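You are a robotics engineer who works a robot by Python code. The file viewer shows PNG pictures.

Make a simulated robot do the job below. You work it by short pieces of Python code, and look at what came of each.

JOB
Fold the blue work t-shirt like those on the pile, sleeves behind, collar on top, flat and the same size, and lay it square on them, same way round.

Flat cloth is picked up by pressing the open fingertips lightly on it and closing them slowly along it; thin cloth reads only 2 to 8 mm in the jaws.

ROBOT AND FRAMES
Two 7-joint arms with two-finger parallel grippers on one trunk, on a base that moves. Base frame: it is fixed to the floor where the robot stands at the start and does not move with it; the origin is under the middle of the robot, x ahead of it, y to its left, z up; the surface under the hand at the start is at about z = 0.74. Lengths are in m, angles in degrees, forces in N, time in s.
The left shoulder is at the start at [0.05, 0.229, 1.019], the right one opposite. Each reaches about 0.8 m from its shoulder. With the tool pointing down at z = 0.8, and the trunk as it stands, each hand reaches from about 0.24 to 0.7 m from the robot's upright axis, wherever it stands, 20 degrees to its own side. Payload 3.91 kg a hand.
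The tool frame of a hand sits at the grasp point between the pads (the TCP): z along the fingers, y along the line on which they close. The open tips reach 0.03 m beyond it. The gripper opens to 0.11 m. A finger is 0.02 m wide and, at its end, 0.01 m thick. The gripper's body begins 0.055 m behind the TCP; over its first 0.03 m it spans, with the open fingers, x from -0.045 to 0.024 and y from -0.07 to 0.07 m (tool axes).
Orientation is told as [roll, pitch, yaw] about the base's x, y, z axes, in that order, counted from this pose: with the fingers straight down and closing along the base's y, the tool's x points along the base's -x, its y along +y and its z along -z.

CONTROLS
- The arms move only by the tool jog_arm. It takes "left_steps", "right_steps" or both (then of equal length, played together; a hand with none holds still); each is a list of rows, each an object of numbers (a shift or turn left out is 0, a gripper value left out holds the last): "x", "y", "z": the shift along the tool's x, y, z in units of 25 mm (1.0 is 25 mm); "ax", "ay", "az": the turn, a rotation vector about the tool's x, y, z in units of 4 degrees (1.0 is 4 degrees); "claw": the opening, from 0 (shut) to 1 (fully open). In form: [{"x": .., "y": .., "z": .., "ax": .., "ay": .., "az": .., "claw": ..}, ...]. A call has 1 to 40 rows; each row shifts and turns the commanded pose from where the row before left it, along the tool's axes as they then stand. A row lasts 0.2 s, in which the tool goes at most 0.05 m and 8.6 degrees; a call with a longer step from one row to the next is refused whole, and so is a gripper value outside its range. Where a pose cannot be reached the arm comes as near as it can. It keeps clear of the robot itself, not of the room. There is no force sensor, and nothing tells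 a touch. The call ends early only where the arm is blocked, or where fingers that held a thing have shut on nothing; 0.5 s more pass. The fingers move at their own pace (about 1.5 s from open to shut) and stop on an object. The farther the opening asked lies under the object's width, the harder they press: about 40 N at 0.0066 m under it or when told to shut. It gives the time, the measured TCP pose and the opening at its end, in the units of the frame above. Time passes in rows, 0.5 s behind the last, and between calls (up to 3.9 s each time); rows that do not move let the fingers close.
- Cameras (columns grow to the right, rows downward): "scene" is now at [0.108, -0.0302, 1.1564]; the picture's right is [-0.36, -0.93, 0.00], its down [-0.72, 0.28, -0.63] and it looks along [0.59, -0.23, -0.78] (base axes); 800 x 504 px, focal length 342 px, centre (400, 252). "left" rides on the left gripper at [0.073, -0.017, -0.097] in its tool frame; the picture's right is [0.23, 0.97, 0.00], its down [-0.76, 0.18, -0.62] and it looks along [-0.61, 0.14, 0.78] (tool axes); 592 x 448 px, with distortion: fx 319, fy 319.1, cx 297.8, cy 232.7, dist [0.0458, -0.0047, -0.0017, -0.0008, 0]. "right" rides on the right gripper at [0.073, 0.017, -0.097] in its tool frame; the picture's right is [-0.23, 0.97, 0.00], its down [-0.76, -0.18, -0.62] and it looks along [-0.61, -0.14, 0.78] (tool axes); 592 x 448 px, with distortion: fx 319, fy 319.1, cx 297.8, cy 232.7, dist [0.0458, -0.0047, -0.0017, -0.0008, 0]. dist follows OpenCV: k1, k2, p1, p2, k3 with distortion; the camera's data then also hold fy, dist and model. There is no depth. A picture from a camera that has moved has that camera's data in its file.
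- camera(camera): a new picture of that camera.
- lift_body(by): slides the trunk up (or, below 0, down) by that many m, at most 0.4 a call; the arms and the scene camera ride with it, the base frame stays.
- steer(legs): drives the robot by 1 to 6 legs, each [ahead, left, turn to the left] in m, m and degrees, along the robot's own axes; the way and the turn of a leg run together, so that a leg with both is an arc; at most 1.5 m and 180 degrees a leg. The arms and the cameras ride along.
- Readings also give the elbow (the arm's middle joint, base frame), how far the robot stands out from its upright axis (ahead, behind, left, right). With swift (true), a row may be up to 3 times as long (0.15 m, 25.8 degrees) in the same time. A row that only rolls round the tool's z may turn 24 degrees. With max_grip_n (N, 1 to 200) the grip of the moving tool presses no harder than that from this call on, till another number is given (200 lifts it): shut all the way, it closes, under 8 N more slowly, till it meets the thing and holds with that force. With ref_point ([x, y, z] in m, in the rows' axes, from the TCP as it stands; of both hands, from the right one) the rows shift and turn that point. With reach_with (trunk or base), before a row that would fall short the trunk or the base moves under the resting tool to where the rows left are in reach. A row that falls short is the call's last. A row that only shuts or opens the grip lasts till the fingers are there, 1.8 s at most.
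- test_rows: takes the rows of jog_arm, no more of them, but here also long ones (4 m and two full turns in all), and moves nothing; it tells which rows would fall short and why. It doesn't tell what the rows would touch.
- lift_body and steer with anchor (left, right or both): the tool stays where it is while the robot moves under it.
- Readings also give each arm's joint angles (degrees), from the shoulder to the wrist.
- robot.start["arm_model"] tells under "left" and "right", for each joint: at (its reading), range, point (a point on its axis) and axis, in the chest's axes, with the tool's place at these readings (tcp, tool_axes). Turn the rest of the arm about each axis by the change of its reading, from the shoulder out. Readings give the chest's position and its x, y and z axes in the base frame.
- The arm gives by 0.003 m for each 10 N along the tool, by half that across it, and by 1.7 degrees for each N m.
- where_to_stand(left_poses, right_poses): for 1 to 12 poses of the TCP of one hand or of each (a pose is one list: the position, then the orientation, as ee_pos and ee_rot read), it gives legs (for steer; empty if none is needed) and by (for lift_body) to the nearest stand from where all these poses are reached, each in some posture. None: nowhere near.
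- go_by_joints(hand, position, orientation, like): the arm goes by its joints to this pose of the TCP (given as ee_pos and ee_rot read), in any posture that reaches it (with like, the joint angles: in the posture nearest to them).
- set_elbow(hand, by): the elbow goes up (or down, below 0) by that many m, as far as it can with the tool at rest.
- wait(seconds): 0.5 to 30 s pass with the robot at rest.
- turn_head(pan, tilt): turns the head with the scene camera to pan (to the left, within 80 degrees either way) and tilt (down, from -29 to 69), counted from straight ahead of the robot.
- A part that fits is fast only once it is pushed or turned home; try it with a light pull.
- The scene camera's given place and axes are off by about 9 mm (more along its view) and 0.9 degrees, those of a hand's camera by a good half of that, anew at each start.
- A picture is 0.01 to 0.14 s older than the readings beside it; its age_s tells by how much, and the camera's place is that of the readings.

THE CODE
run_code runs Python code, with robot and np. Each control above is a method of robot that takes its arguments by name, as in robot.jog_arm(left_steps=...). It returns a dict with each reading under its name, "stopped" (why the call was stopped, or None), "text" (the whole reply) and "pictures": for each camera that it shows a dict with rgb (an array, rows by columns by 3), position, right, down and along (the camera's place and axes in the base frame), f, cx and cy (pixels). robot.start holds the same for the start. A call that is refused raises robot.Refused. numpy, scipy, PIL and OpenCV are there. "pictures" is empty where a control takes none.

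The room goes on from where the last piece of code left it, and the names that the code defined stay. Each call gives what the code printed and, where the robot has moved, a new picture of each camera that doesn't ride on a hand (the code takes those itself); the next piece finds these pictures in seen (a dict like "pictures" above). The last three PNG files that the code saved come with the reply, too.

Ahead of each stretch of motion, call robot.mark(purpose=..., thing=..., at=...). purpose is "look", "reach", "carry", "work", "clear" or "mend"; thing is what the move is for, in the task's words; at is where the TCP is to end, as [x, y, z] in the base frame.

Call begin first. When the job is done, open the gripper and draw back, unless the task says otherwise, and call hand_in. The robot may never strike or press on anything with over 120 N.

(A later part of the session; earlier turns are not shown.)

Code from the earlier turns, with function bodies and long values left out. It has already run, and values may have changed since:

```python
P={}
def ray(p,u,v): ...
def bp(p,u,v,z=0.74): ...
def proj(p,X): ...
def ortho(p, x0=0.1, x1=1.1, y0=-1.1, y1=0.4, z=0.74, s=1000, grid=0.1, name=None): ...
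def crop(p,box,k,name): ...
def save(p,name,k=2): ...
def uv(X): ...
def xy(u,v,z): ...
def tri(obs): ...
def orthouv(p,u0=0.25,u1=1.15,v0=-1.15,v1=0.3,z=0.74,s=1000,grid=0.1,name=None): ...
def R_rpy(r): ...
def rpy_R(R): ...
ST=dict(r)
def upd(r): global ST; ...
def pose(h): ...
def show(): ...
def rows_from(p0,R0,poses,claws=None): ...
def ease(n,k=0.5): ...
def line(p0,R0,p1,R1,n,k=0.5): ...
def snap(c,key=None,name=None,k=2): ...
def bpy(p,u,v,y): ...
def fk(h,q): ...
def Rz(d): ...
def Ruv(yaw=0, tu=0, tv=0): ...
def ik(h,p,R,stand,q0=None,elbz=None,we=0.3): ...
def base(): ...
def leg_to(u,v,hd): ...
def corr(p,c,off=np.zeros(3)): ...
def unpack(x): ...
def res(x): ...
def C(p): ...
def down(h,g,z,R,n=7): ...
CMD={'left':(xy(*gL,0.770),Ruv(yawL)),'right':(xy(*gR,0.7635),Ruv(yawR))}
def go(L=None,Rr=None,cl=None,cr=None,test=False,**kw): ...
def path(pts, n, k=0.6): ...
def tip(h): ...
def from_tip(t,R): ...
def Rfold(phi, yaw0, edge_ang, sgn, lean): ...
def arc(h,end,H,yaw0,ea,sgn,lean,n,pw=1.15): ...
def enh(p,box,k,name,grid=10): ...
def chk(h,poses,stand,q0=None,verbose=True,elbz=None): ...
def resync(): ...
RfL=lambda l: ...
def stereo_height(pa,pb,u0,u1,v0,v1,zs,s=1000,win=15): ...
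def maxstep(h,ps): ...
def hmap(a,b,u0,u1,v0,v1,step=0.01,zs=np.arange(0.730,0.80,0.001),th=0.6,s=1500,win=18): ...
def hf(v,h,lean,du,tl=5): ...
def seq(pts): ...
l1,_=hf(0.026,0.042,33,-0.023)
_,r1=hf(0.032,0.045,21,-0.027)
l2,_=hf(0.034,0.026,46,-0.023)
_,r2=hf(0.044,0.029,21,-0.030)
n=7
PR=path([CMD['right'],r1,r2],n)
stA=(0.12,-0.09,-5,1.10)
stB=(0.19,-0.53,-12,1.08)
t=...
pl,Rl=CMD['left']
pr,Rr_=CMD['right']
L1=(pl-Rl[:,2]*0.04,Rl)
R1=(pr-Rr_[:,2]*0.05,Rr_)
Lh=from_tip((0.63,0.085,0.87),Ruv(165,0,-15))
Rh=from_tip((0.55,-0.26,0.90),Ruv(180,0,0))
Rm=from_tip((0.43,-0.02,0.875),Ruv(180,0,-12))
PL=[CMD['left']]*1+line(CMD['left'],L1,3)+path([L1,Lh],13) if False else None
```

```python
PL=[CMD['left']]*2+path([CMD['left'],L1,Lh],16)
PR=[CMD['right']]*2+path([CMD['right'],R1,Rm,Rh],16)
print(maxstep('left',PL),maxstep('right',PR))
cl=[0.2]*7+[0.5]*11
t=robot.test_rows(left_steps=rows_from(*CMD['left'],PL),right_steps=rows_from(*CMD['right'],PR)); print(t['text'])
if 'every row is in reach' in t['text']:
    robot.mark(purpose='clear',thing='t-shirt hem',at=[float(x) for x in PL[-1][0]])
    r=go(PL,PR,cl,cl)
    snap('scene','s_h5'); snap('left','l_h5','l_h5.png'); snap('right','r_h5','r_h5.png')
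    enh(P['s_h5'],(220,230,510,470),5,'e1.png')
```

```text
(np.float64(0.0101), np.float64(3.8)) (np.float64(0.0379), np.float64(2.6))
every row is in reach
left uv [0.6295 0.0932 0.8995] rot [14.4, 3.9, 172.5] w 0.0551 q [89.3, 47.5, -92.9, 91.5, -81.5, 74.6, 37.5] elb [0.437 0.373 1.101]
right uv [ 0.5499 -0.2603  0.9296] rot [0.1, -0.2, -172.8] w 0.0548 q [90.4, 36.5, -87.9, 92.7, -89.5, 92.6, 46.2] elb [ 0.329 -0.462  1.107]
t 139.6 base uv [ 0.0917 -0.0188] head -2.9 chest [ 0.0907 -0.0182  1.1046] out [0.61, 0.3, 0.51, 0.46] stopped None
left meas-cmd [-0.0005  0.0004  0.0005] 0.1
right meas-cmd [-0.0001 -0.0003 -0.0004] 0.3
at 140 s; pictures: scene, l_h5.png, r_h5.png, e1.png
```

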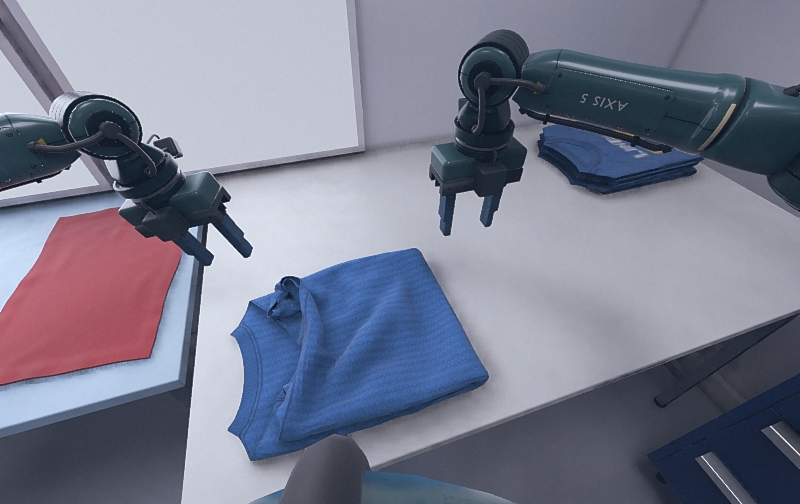

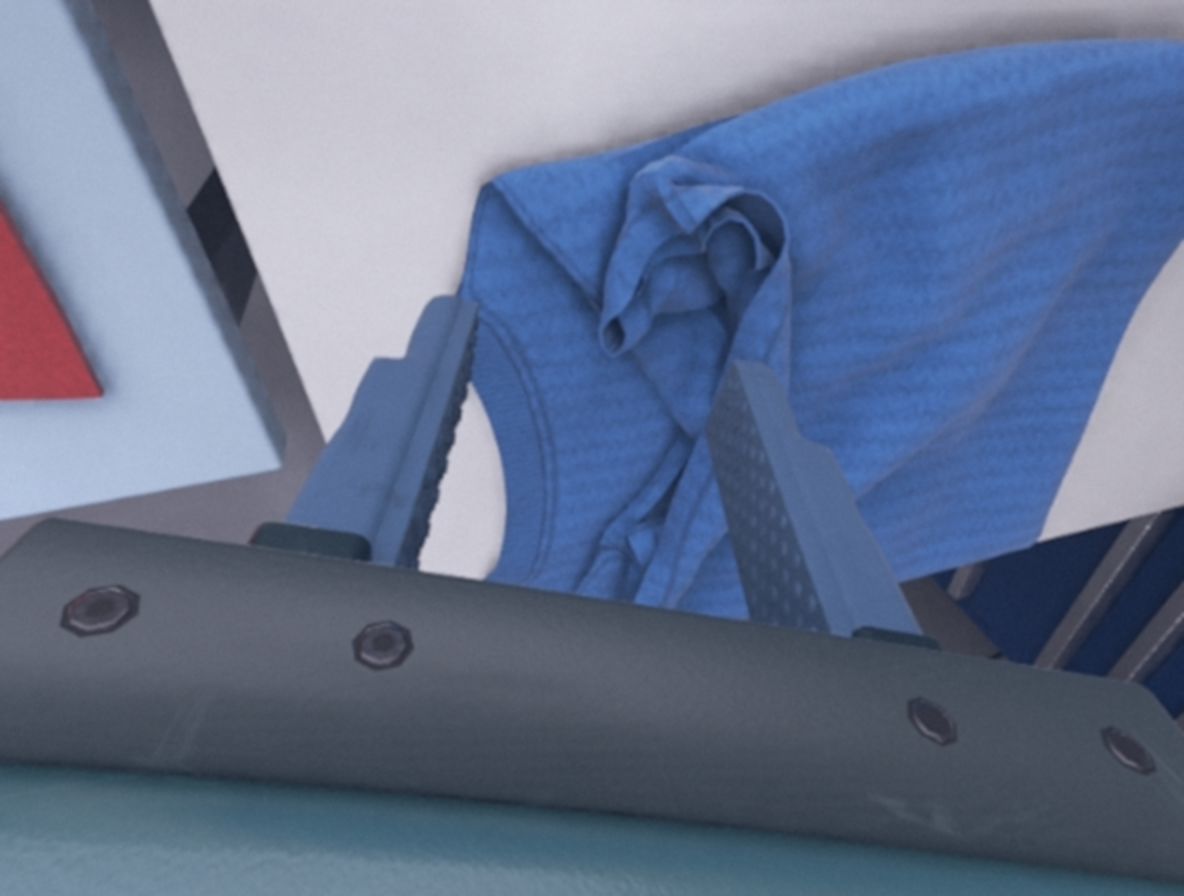

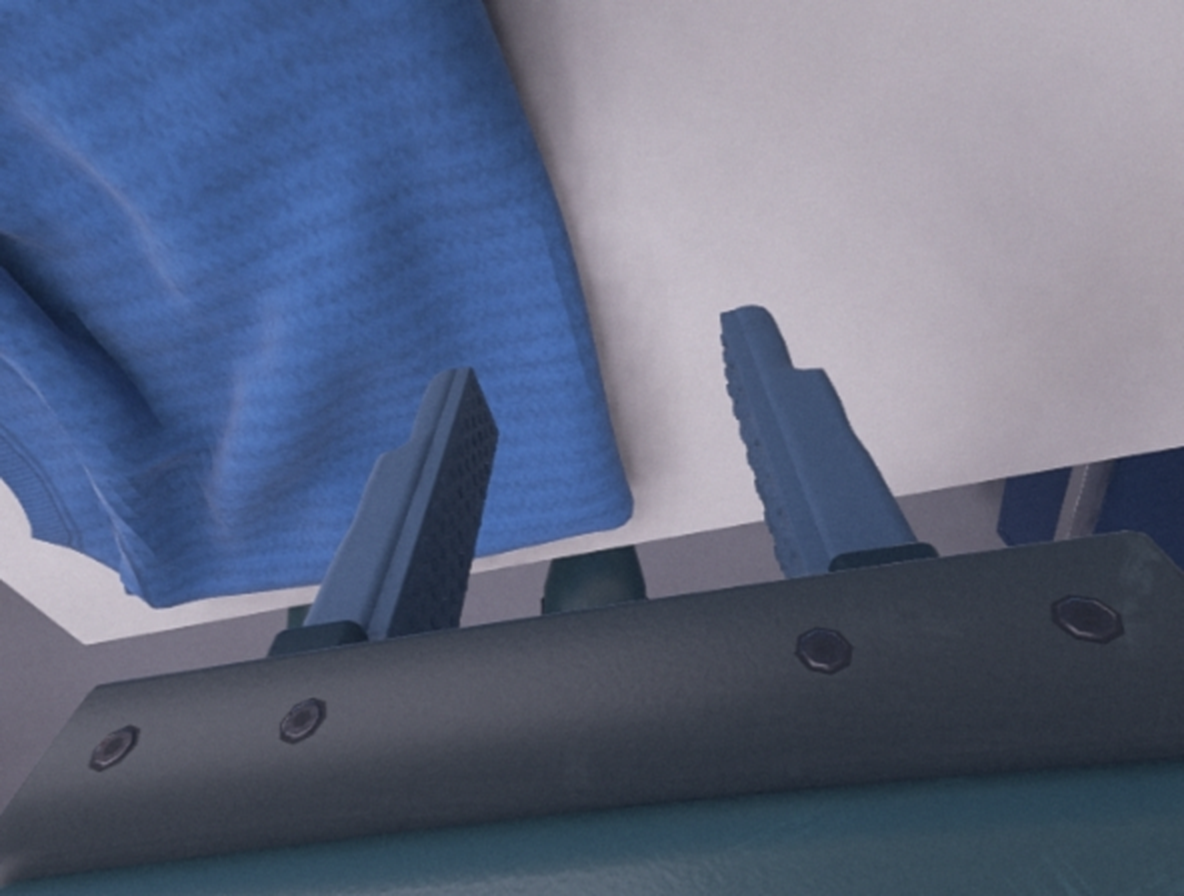

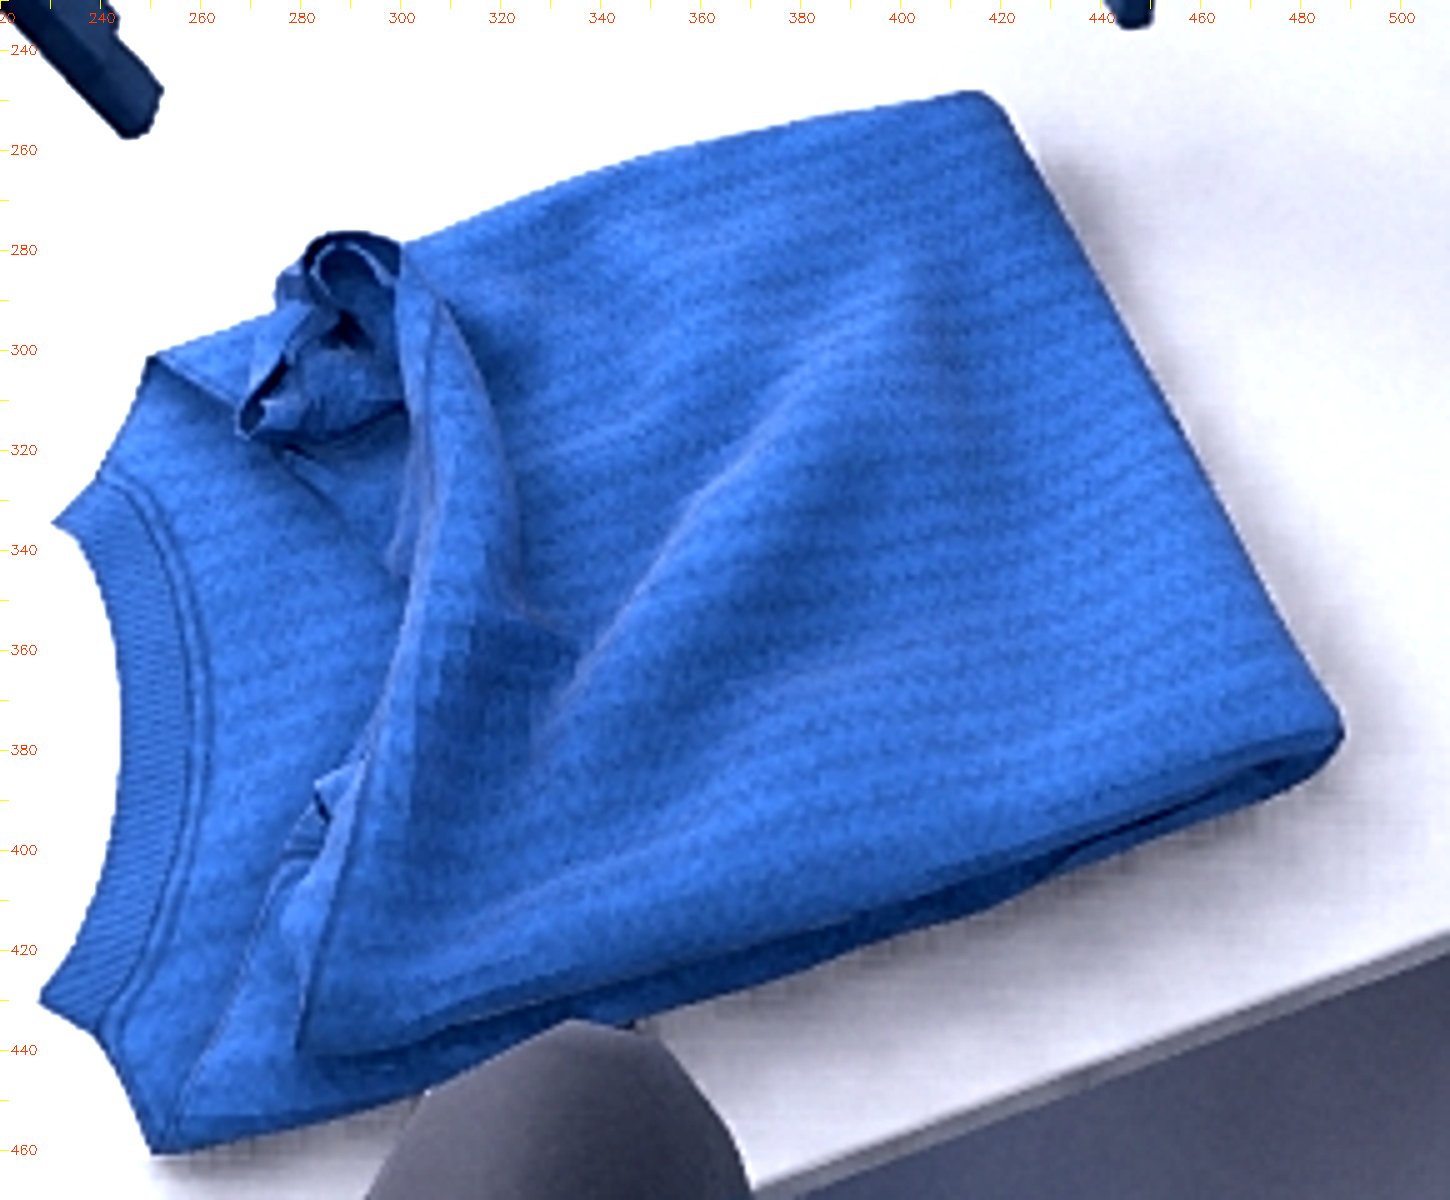

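```python
enh(P['s_h5'],(235,260,355,380),10,'e1.png')
enh(P['l_h5'],(260,50,440,310),5,'e2.png')
a=orthouv(C(P['s_h5']),0.3,0.8,-0.4,0.2,z=0.755,s=1600,grid=0.05,name='o1.png')
```

```text
at 140 s; pictures: e1.png, e2.png, o1.png
```

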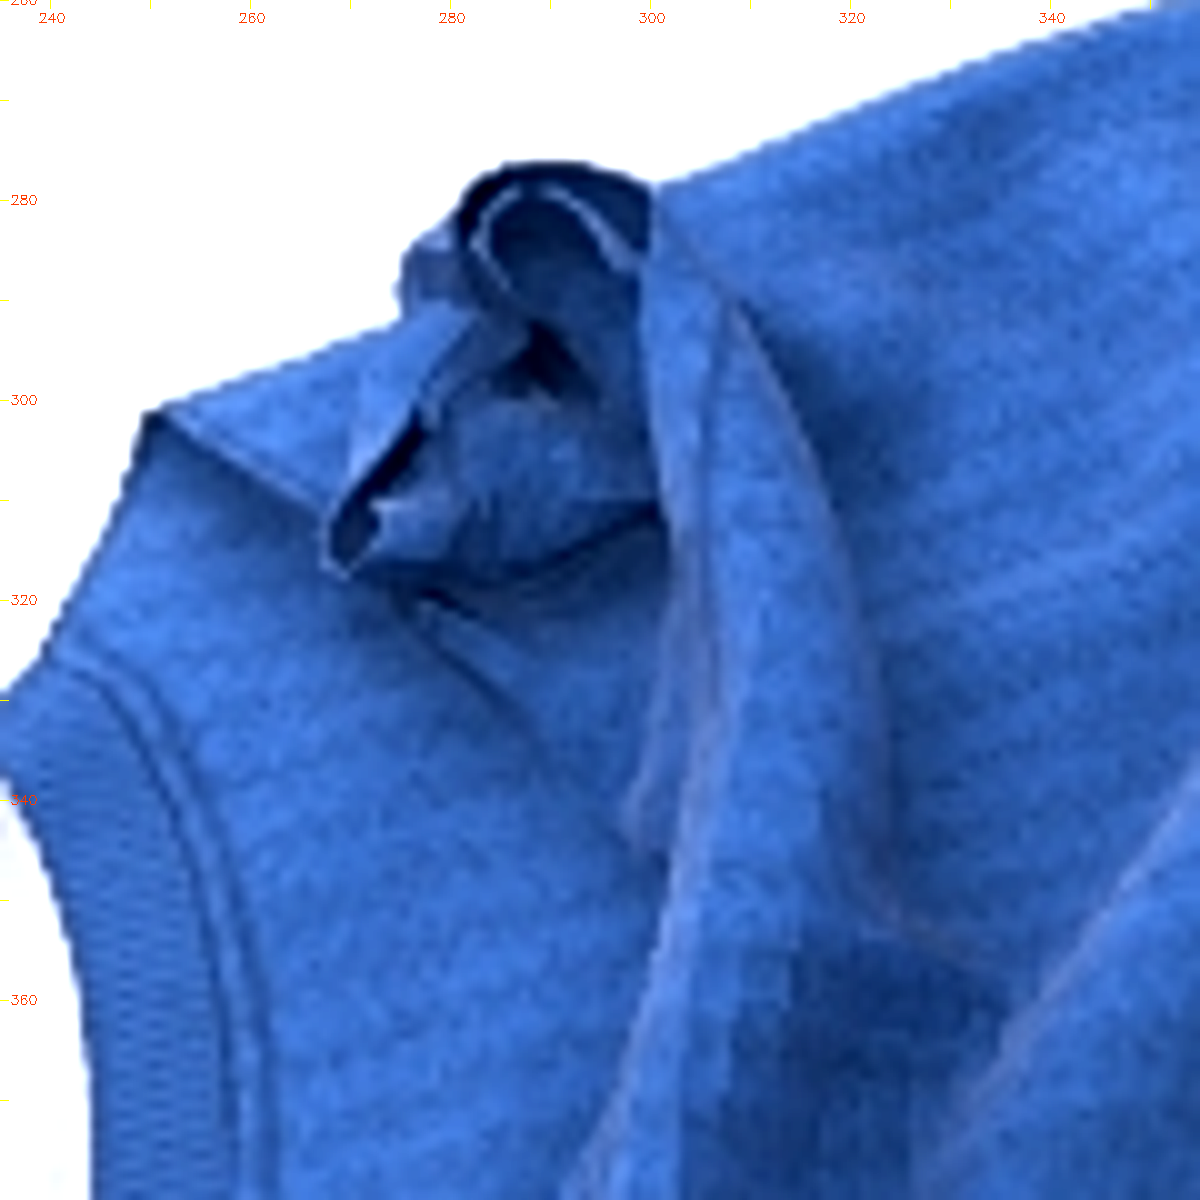

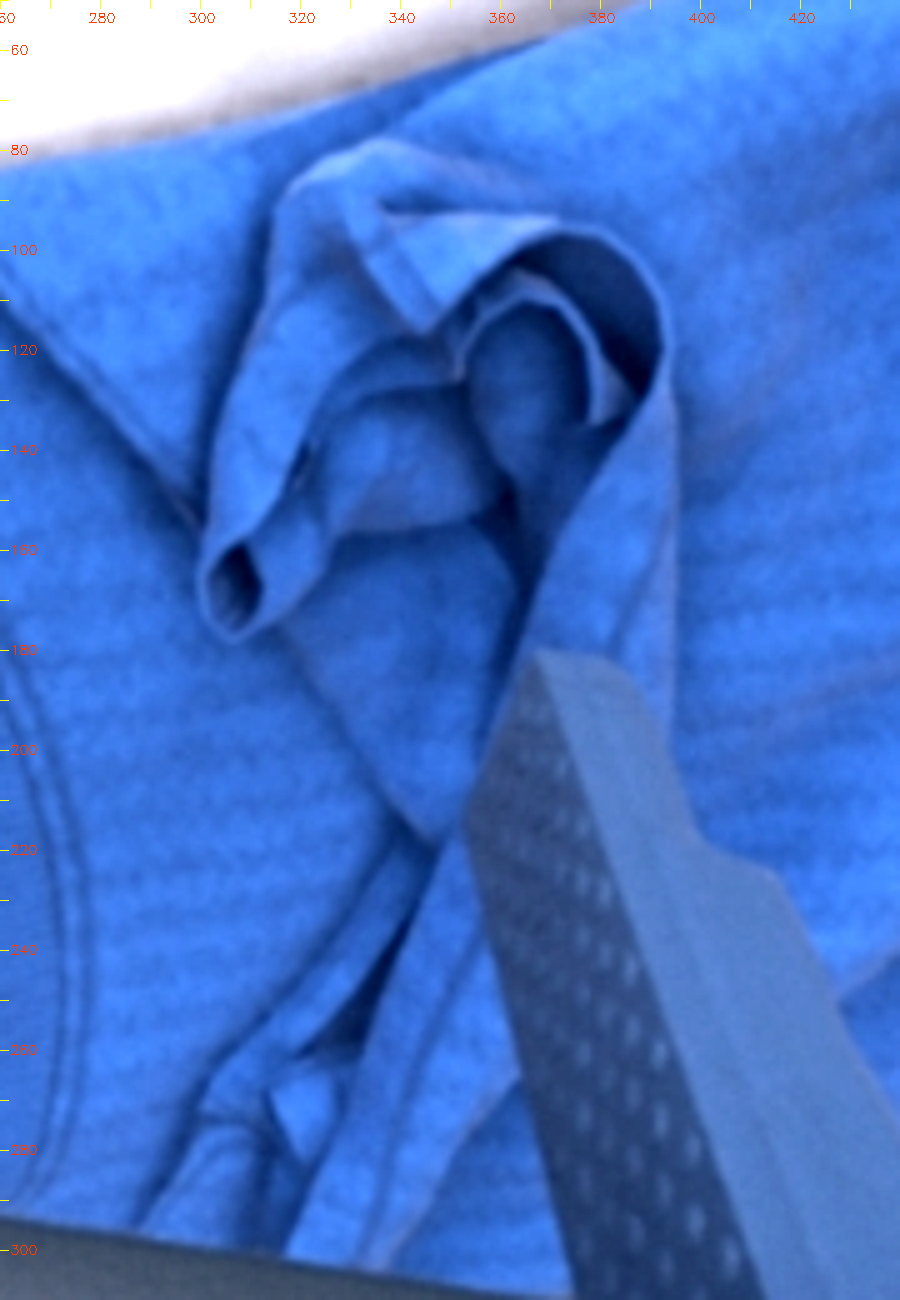

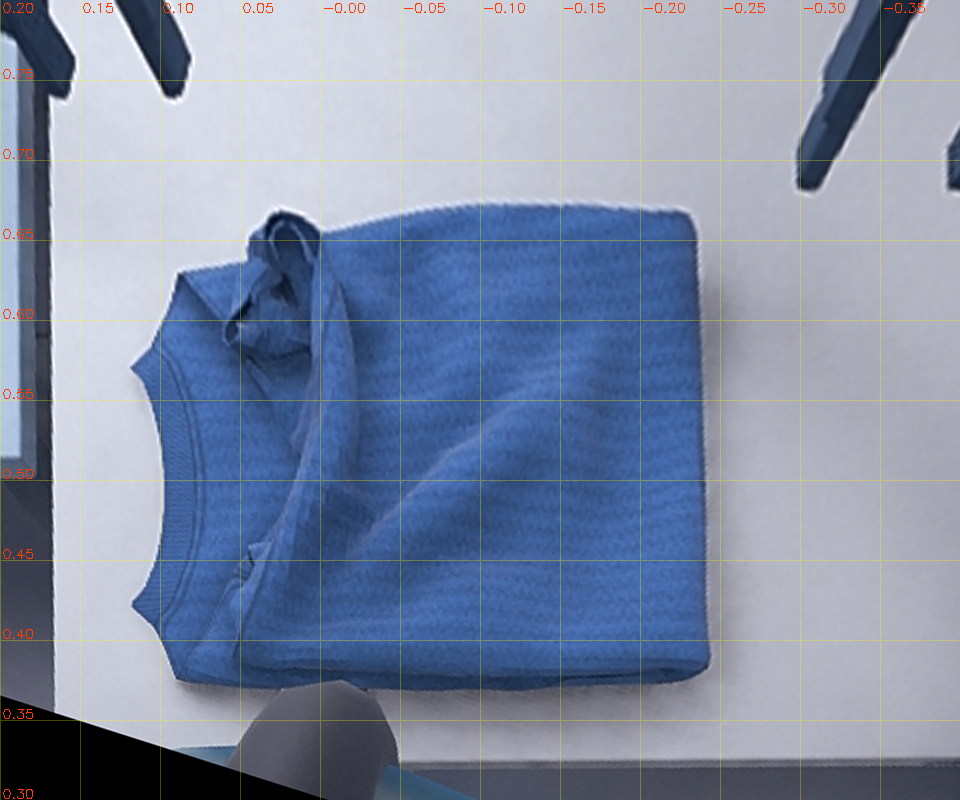

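```python
S=C(P['s_h5']); Lc=C(P['l_h5']); Rc=C(P['r_h5'])
for n,a,b in [('flap tip',(269,317.5),(306,178)),('outer rim top',(289,276.5),(376,96)),('inner rim top',(288,279),(368,108)),('rim right',(300,280),(392,122)),('corner',(277,284),(336,79)),('inner end',(298,287),(379,134)),('shoulder',(250,301.5),(243.5,91.5)),('near flap tip',(283,385),(314,268)),('pt',(281,289),(345,116))]:
    X,e=tri([(S,*a),(Lc,*b)]); print(n,uv(X).round(3),e)
hmap(P['s_h5'],P['l_h5'],0.44,0.68,-0.24,0.08,step=0.02,zs=np.arange(0.735,0.83,0.001))
hmap(P['s_h5'],P['r_h5'],0.36,0.60,-0.24,0.08,step=0.02,zs=np.arange(0.735,0.83,0.001))
```

```text
flap tip [0.574 0.055 0.768] [array([-0.1,  0.1]), array([ 0.3, -0.1])]
outer rim top [0.636 0.012 0.787] [array([ 0.7, -0.6]), array([-2.1,  1.1])]
inner rim top [0.63  0.016 0.787] [array([-0.,  0.]), array([ 0.2, -0.1])]
rim right [ 0.619 -0.003  0.789] [array([-0.3,  0.3]), array([ 1. , -0.4])]
corner [0.644 0.035 0.767] [array([ 1.4, -1.2]), array([-4.1,  2.3])]
inner end [0.609 0.002 0.784] [array([-0.4,  0.4]), array([ 1.2, -0.5])]
shoulder [0.637 0.092 0.742] [array([-1. ,  0.5]), array([ 2.2, -1. ])]
near flap tip [0.459 0.044 0.757] [array([-0.4,  0.3]), array([ 0.6, -0.2])]
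pt [0.622 0.029 0.776] [array([ 0.8, -0.6]), array([-2.1,  1.1])]
      0.06  0.04  0.02  0.00 -0.02 -0.04 -0.06 -0.08 -0.10 -0.12 -0.14 -0.16 -0.18 -0.20 -0.22
0.66     6     .     .     .    14    16     .     .     .    35     .     .     .     .     .
0.64     7     .    53    52     .     .    40    31    31    29    28     .     .     .     .
0.62     9     .     .    52     .     .     .    32    12    28    28     .     .     .     .
0.60     .    32    49     .     .     .    20     .    33     .     .    22    21     .     .
0.58     .     .     .    38    39     .    20     .    33     .    23     .     .     .     .
0.56     .    23     .     .    40    35     .     .     .    28     .     .     .     .     .
0.54     .     6     .     .     .     .     .     .     .     .     .    50     .     .     .
0.52     .     6     .     .     .     .     .     .     .    40     .     .     .     9     .
0.50     3     6    24     .     .     .     .     .     .     .     .     .     .     .     .
0.48     .     .    24     .     .     .     .     .     .     .     .     .    10     .     .
0.46     .     .    46     .     .     .     .     .     .    75     .     .     .     .     .
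      0.06  0.04  0.02  0.00 -0.02 -0.04 -0.06 -0.08 -0.10 -0.12 -0.14 -0.16 -0.18 -0.20 -0.22
0.58     .     .     .     .     .     .    26     .    39     .    29    30    29     .     .
0.56     .     .     .     .     .    35     .     .    38    33     .    34     .     .     .
0.54     .     .     .     .     .     .     .     .     .     .     .     .     .    18     .
0.52     .     .     .     .     .    23     .     .    33    46     .     .     .    17     .
0.50     .     .     .     .     .    23    23    34    47     .     .     .    17    17     .
0.48    10     .    47     .     .    34    44    47     .     .    26     .     .     .     .
0.46     .     .     .     .    28     .    45     .     .    25     .     .     .     .     .
0.44     .     .     .     .     .     .     .     .     .     .     .     .     .     .     .
0.42     .     .     .     .     .    35     .     .     .     .     .     .     .     .     .
0.40     .     .     .     .     .     .     .     .     .     .     .     .     .    42     .
0.38     .     .     .    84    33     .     .     .     .     .     .     .    32     .    30
at 140 s; pictures: none, as the robot has not moved
```

```python
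Rg=Ruv(180,0,-50)
g=from_tip((0.594,-0.016,0.784),Rg)
pre=(g[0]-Rg[:,2]*0.04,Rg)
PL=path([CMD['left'],pre],8)
print(maxstep('left',PL))
robot.mark(purpose='reach',thing='curled hem corner of the t-shirt',at=[float(x) for x in g[0]])
r=go(PL,None,0.3)
snap('scene','s_h6'); snap('left','l_h6','l_h6.png'); snap('right','r_h6')
enh(P['s_h6'],(215,240,355,380),8,'e1.png')
```

```text
(np.float64(0.0158), np.float64(6.3))
left uv [0.5939 0.038  0.8292] rot [50.0, -0.2, -172.7] w 0.0332 q [64.7, 53.6, -83.4, 94.8, -62.8, 43.3, 29.2] elb [0.399 0.401 1.021]
right uv [ 0.5496 -0.26    0.9297] rot [0.2, -0.1, -172.9] w 0.0548 q [90.4, 36.5, -87.9, 92.8, -89.6, 92.6, 46.4] elb [ 0.329 -0.462  1.107]
t 141.7 base uv [ 0.0917 -0.0188] head -2.9 chest [ 0.0906 -0.0183  1.1046] out [0.6, 0.3, 0.53, 0.46] stopped None
left meas-cmd [-0.0001  0.0004  0.0002] 0.4
at 142 s; pictures: scene, l_h6.png, e1.png
```

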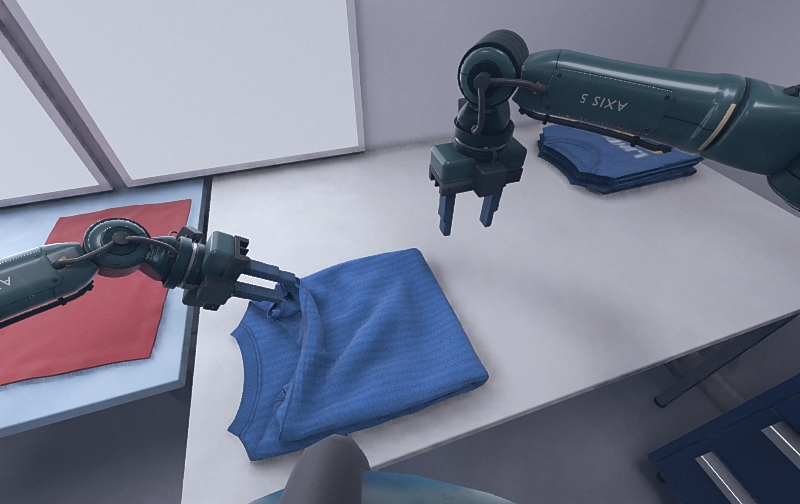

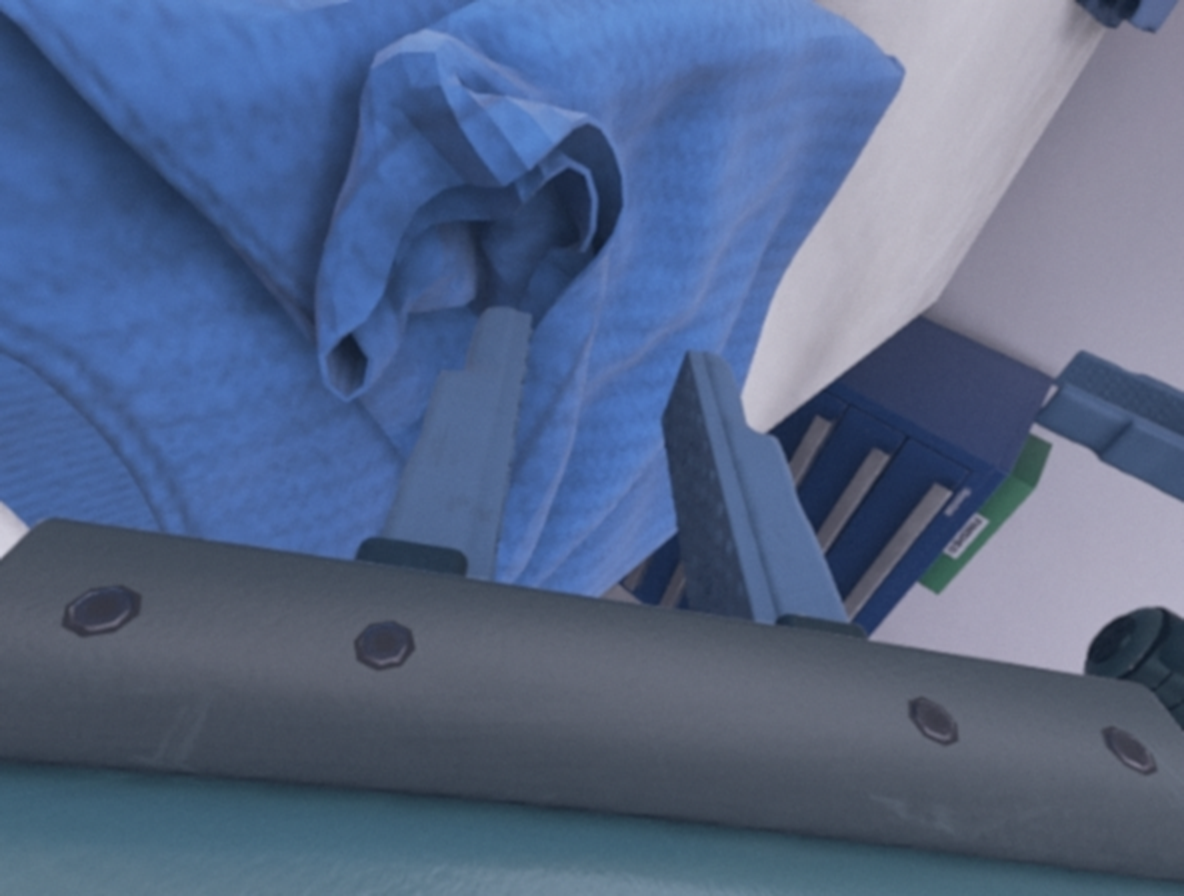

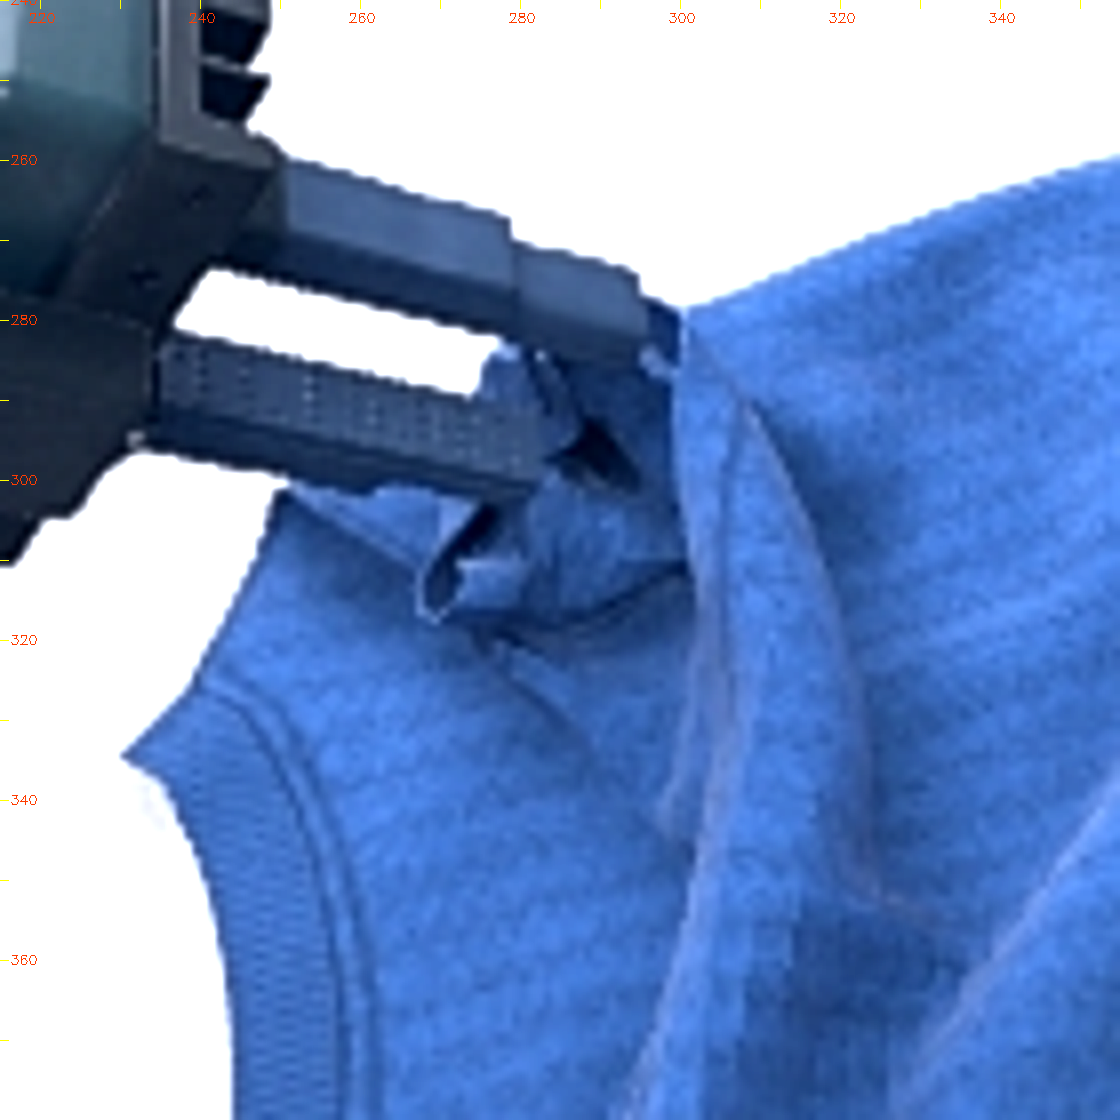

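```python
g=from_tip((0.606,-0.016,0.784),Rg)
m=from_tip((0.604,0.003,0.80),Rg)
PL=path([CMD['left'],m,g],5)
r=go(PL+[g],None,[0.3]*5+[0.0])
snap('scene','s_h7'); snap('left','l_h7','l_h7.png')
enh(P['s_h7'],(215,240,355,380),8,'e1.png')
```

```text
left uv [0.6061 0.0071 0.8031] rot [49.9, 0.0, -172.9] w 0.0024 q [63.4, 46.6, -84.2, 88.5, -64.3, 41.4, 28.4] elb [0.417 0.372 1.004]
right uv [ 0.5496 -0.2599  0.9297] rot [0.2, -0.1, -172.9] w 0.0548 q [90.4, 36.5, -87.9, 92.8, -89.6, 92.6, 46.4] elb [ 0.329 -0.462  1.107]
t 144.1 base uv [ 0.0917 -0.0188] head -2.9 chest [ 0.0907 -0.0182  1.1046] out [0.6, 0.3, 0.5, 0.46] stopped None
left meas-cmd [ 0.0001  0.0001 -0.0002] 0.1
at 144 s; pictures: scene, l_h7.png, e1.png
```

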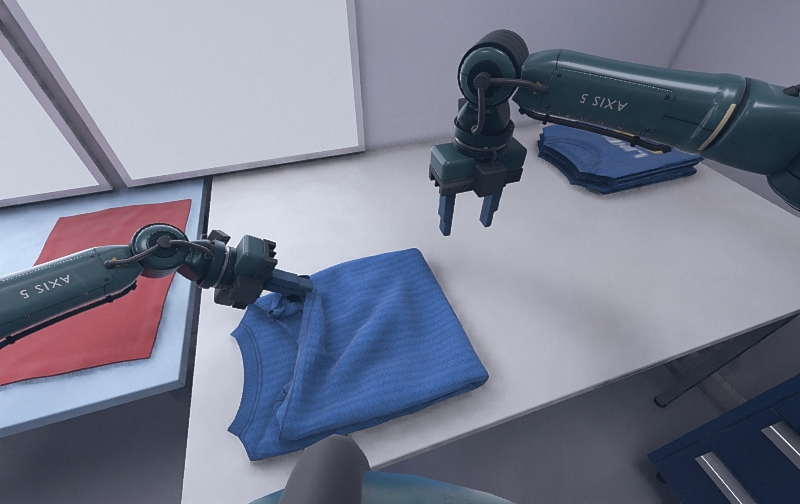

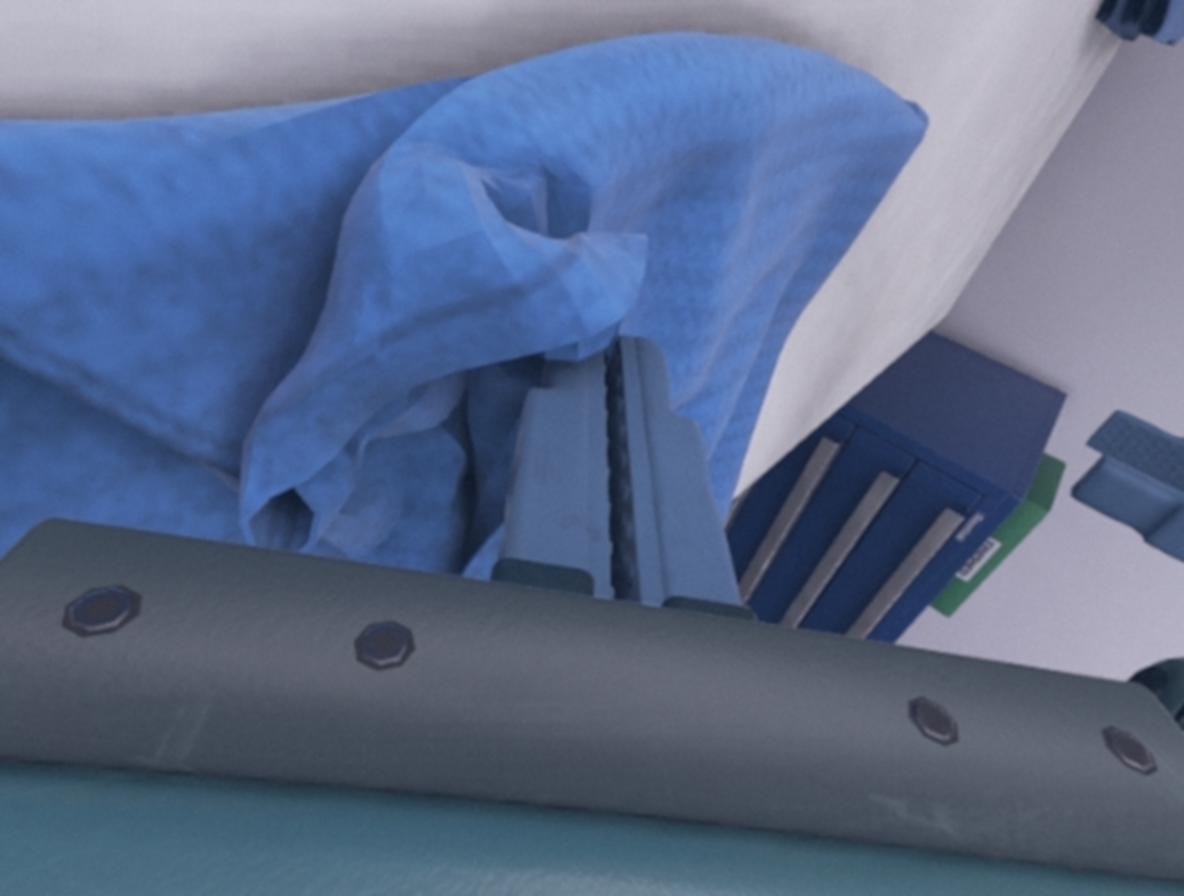

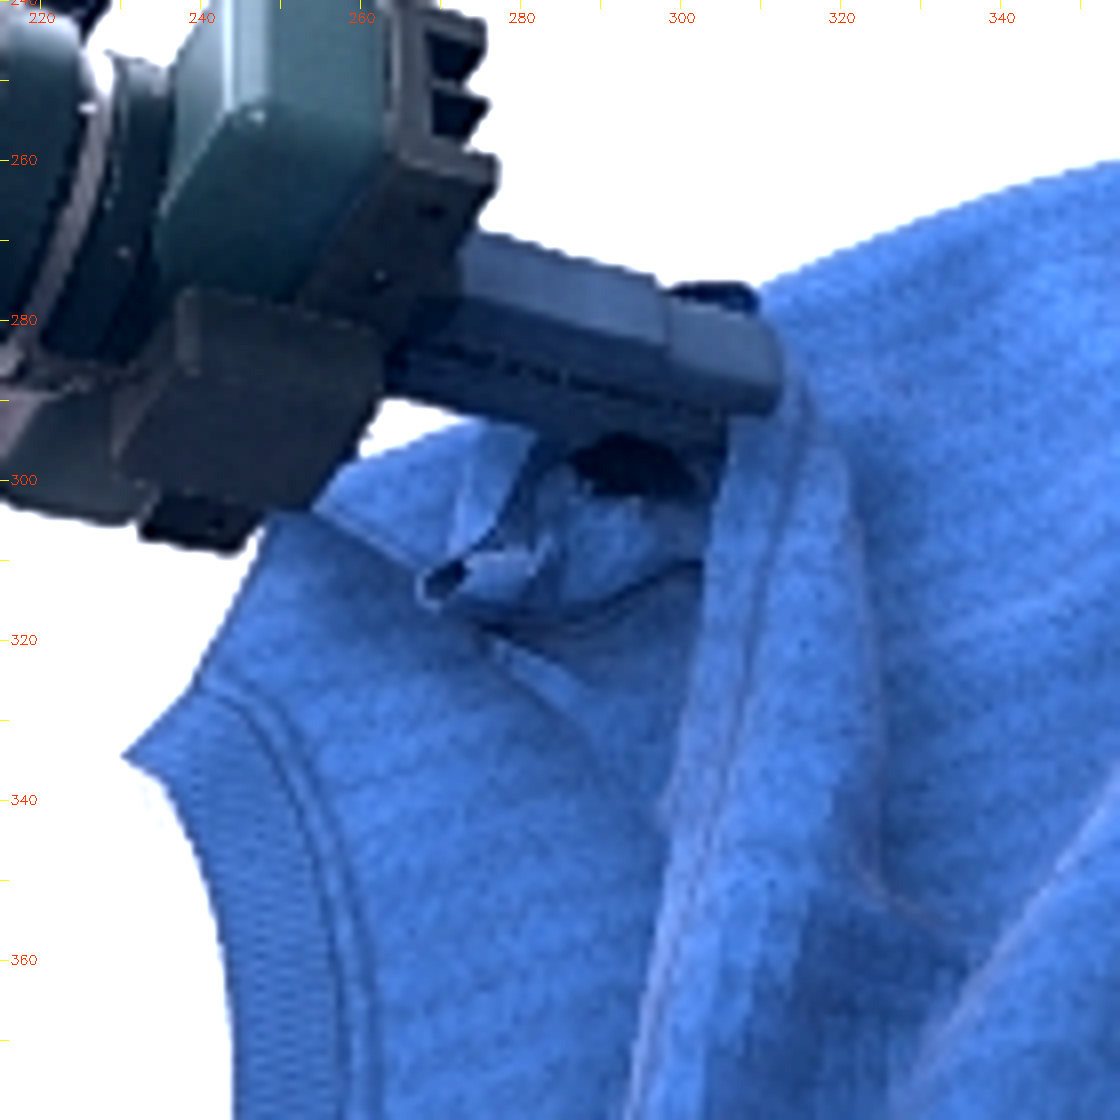

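```python
e=from_tip((0.611,0.034,0.777),Ruv(180,0,-52))
m=from_tip((0.609,0.012,0.786),Ruv(180,0,-51))
PL=path([CMD['left'],m,e],6)
robot.mark(purpose='work',thing='curled hem corner, pulled flat',at=[float(x) for x in e[0]])
r=go(PL,None)
snap('scene','s_h8'); snap('left','l_h8','l_h8.png'); snap('right','r_h8')
enh(P['s_h8'],(220,230,510,470),5,'e1.png')
```

```text
left uv [0.6112 0.0577 0.7957] rot [51.7, -0.1, -173.0] w 0.0024 q [58.6, 51.9, -79.5, 86.3, -57.3, 45.6, 17.2] elb [0.394 0.397 1.   ]
right uv [ 0.5497 -0.2599  0.9297] rot [0.2, -0.1, -172.9] w 0.0548 q [90.4, 36.5, -87.9, 92.8, -89.6, 92.6, 46.4] elb [ 0.329 -0.462  1.107]
t 145.7 base uv [ 0.0917 -0.0188] head -2.9 chest [ 0.0907 -0.0182  1.1046] out [0.6, 0.3, 0.53, 0.46] stopped None
left meas-cmd [0.0002 0.0001 0.0002] 0.3
at 146 s; pictures: scene, l_h8.png, e1.png
```

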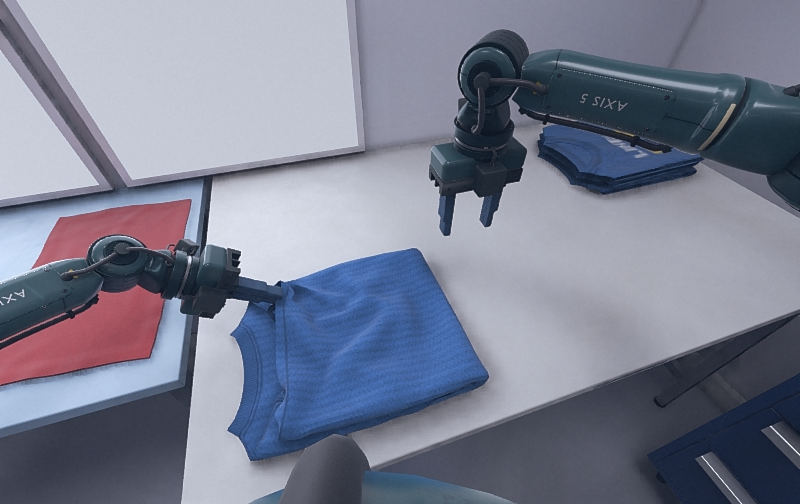

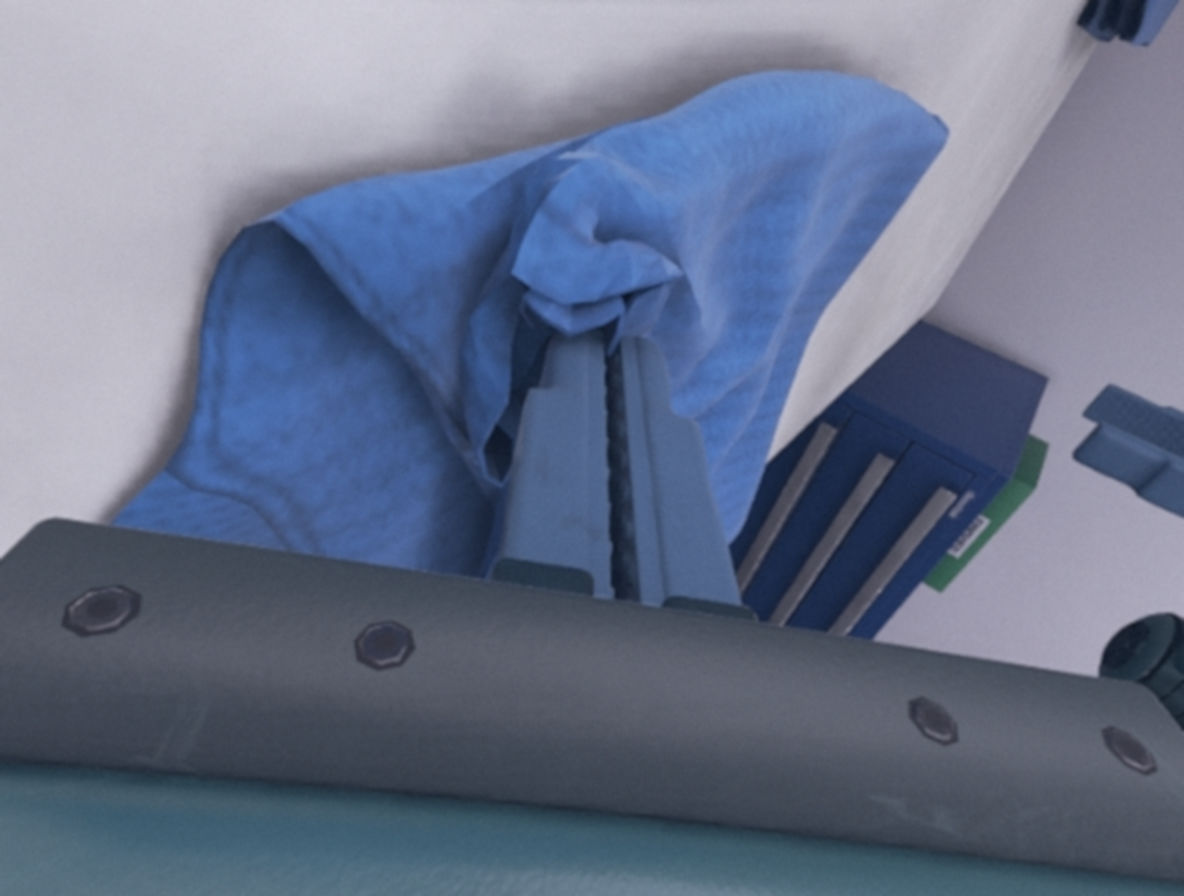

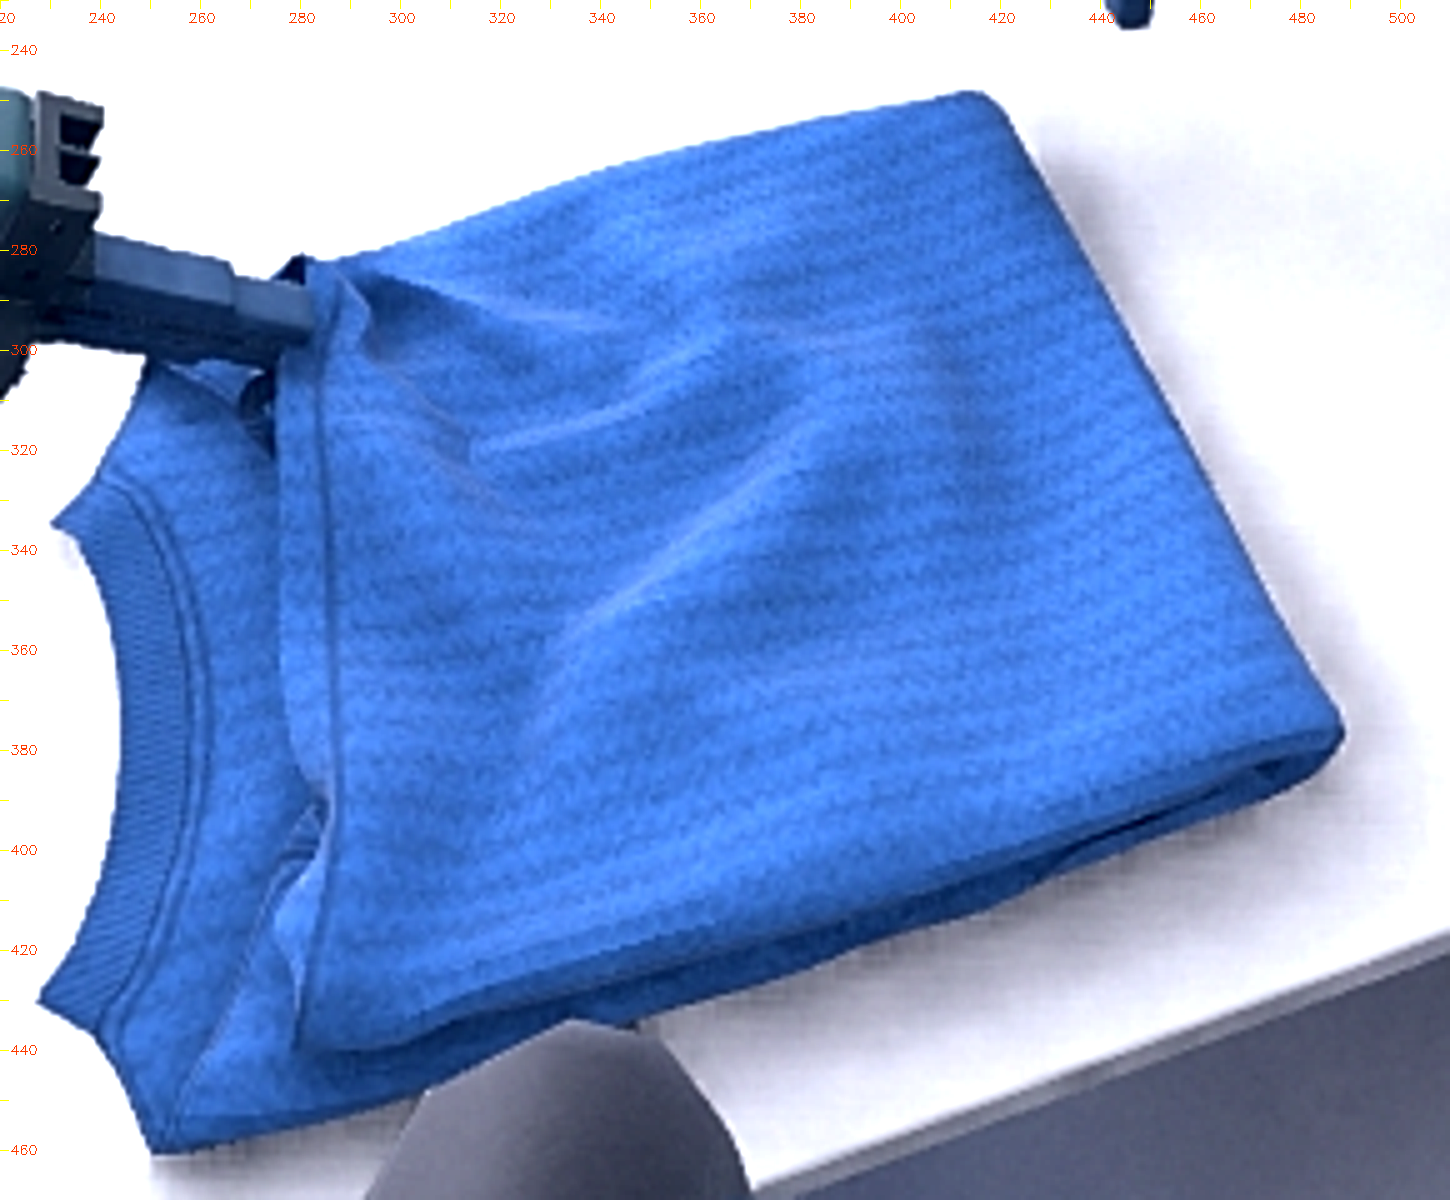

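```python
e=from_tip((0.614,0.051,0.773),Ruv(180,0,-52))
PL=path([CMD['left'],e],3)
r=go(PL,None)
snap('scene','s_h9'); snap('left','l_h9','l_h9.png'); snap('right','r_h9')
enh(P['s_h9'],(220,230,510,470),5,'e1.png')
```

```text
left uv [0.6135 0.0748 0.7915] rot [51.7, -0.1, -173.0] w 0.0024 q [57.5, 53.1, -78.4, 84.9, -55.7, 47.2, 14.2] elb [0.389 0.402 0.999]
right uv [ 0.5496 -0.2599  0.9297] rot [0.2, -0.1, -172.9] w 0.0548 q [90.4, 36.5, -87.9, 92.8, -89.6, 92.6, 46.4] elb [ 0.329 -0.462  1.107]
t 146.8 base uv [ 0.0917 -0.0188] head -2.9 chest [ 0.0906 -0.0183  1.1046] out [0.6, 0.3, 0.53, 0.46] stopped None
left meas-cmd [-0.0005  0.0002  0.    ] 0.3
at 147 s; pictures: scene, l_h9.png, e1.png
```

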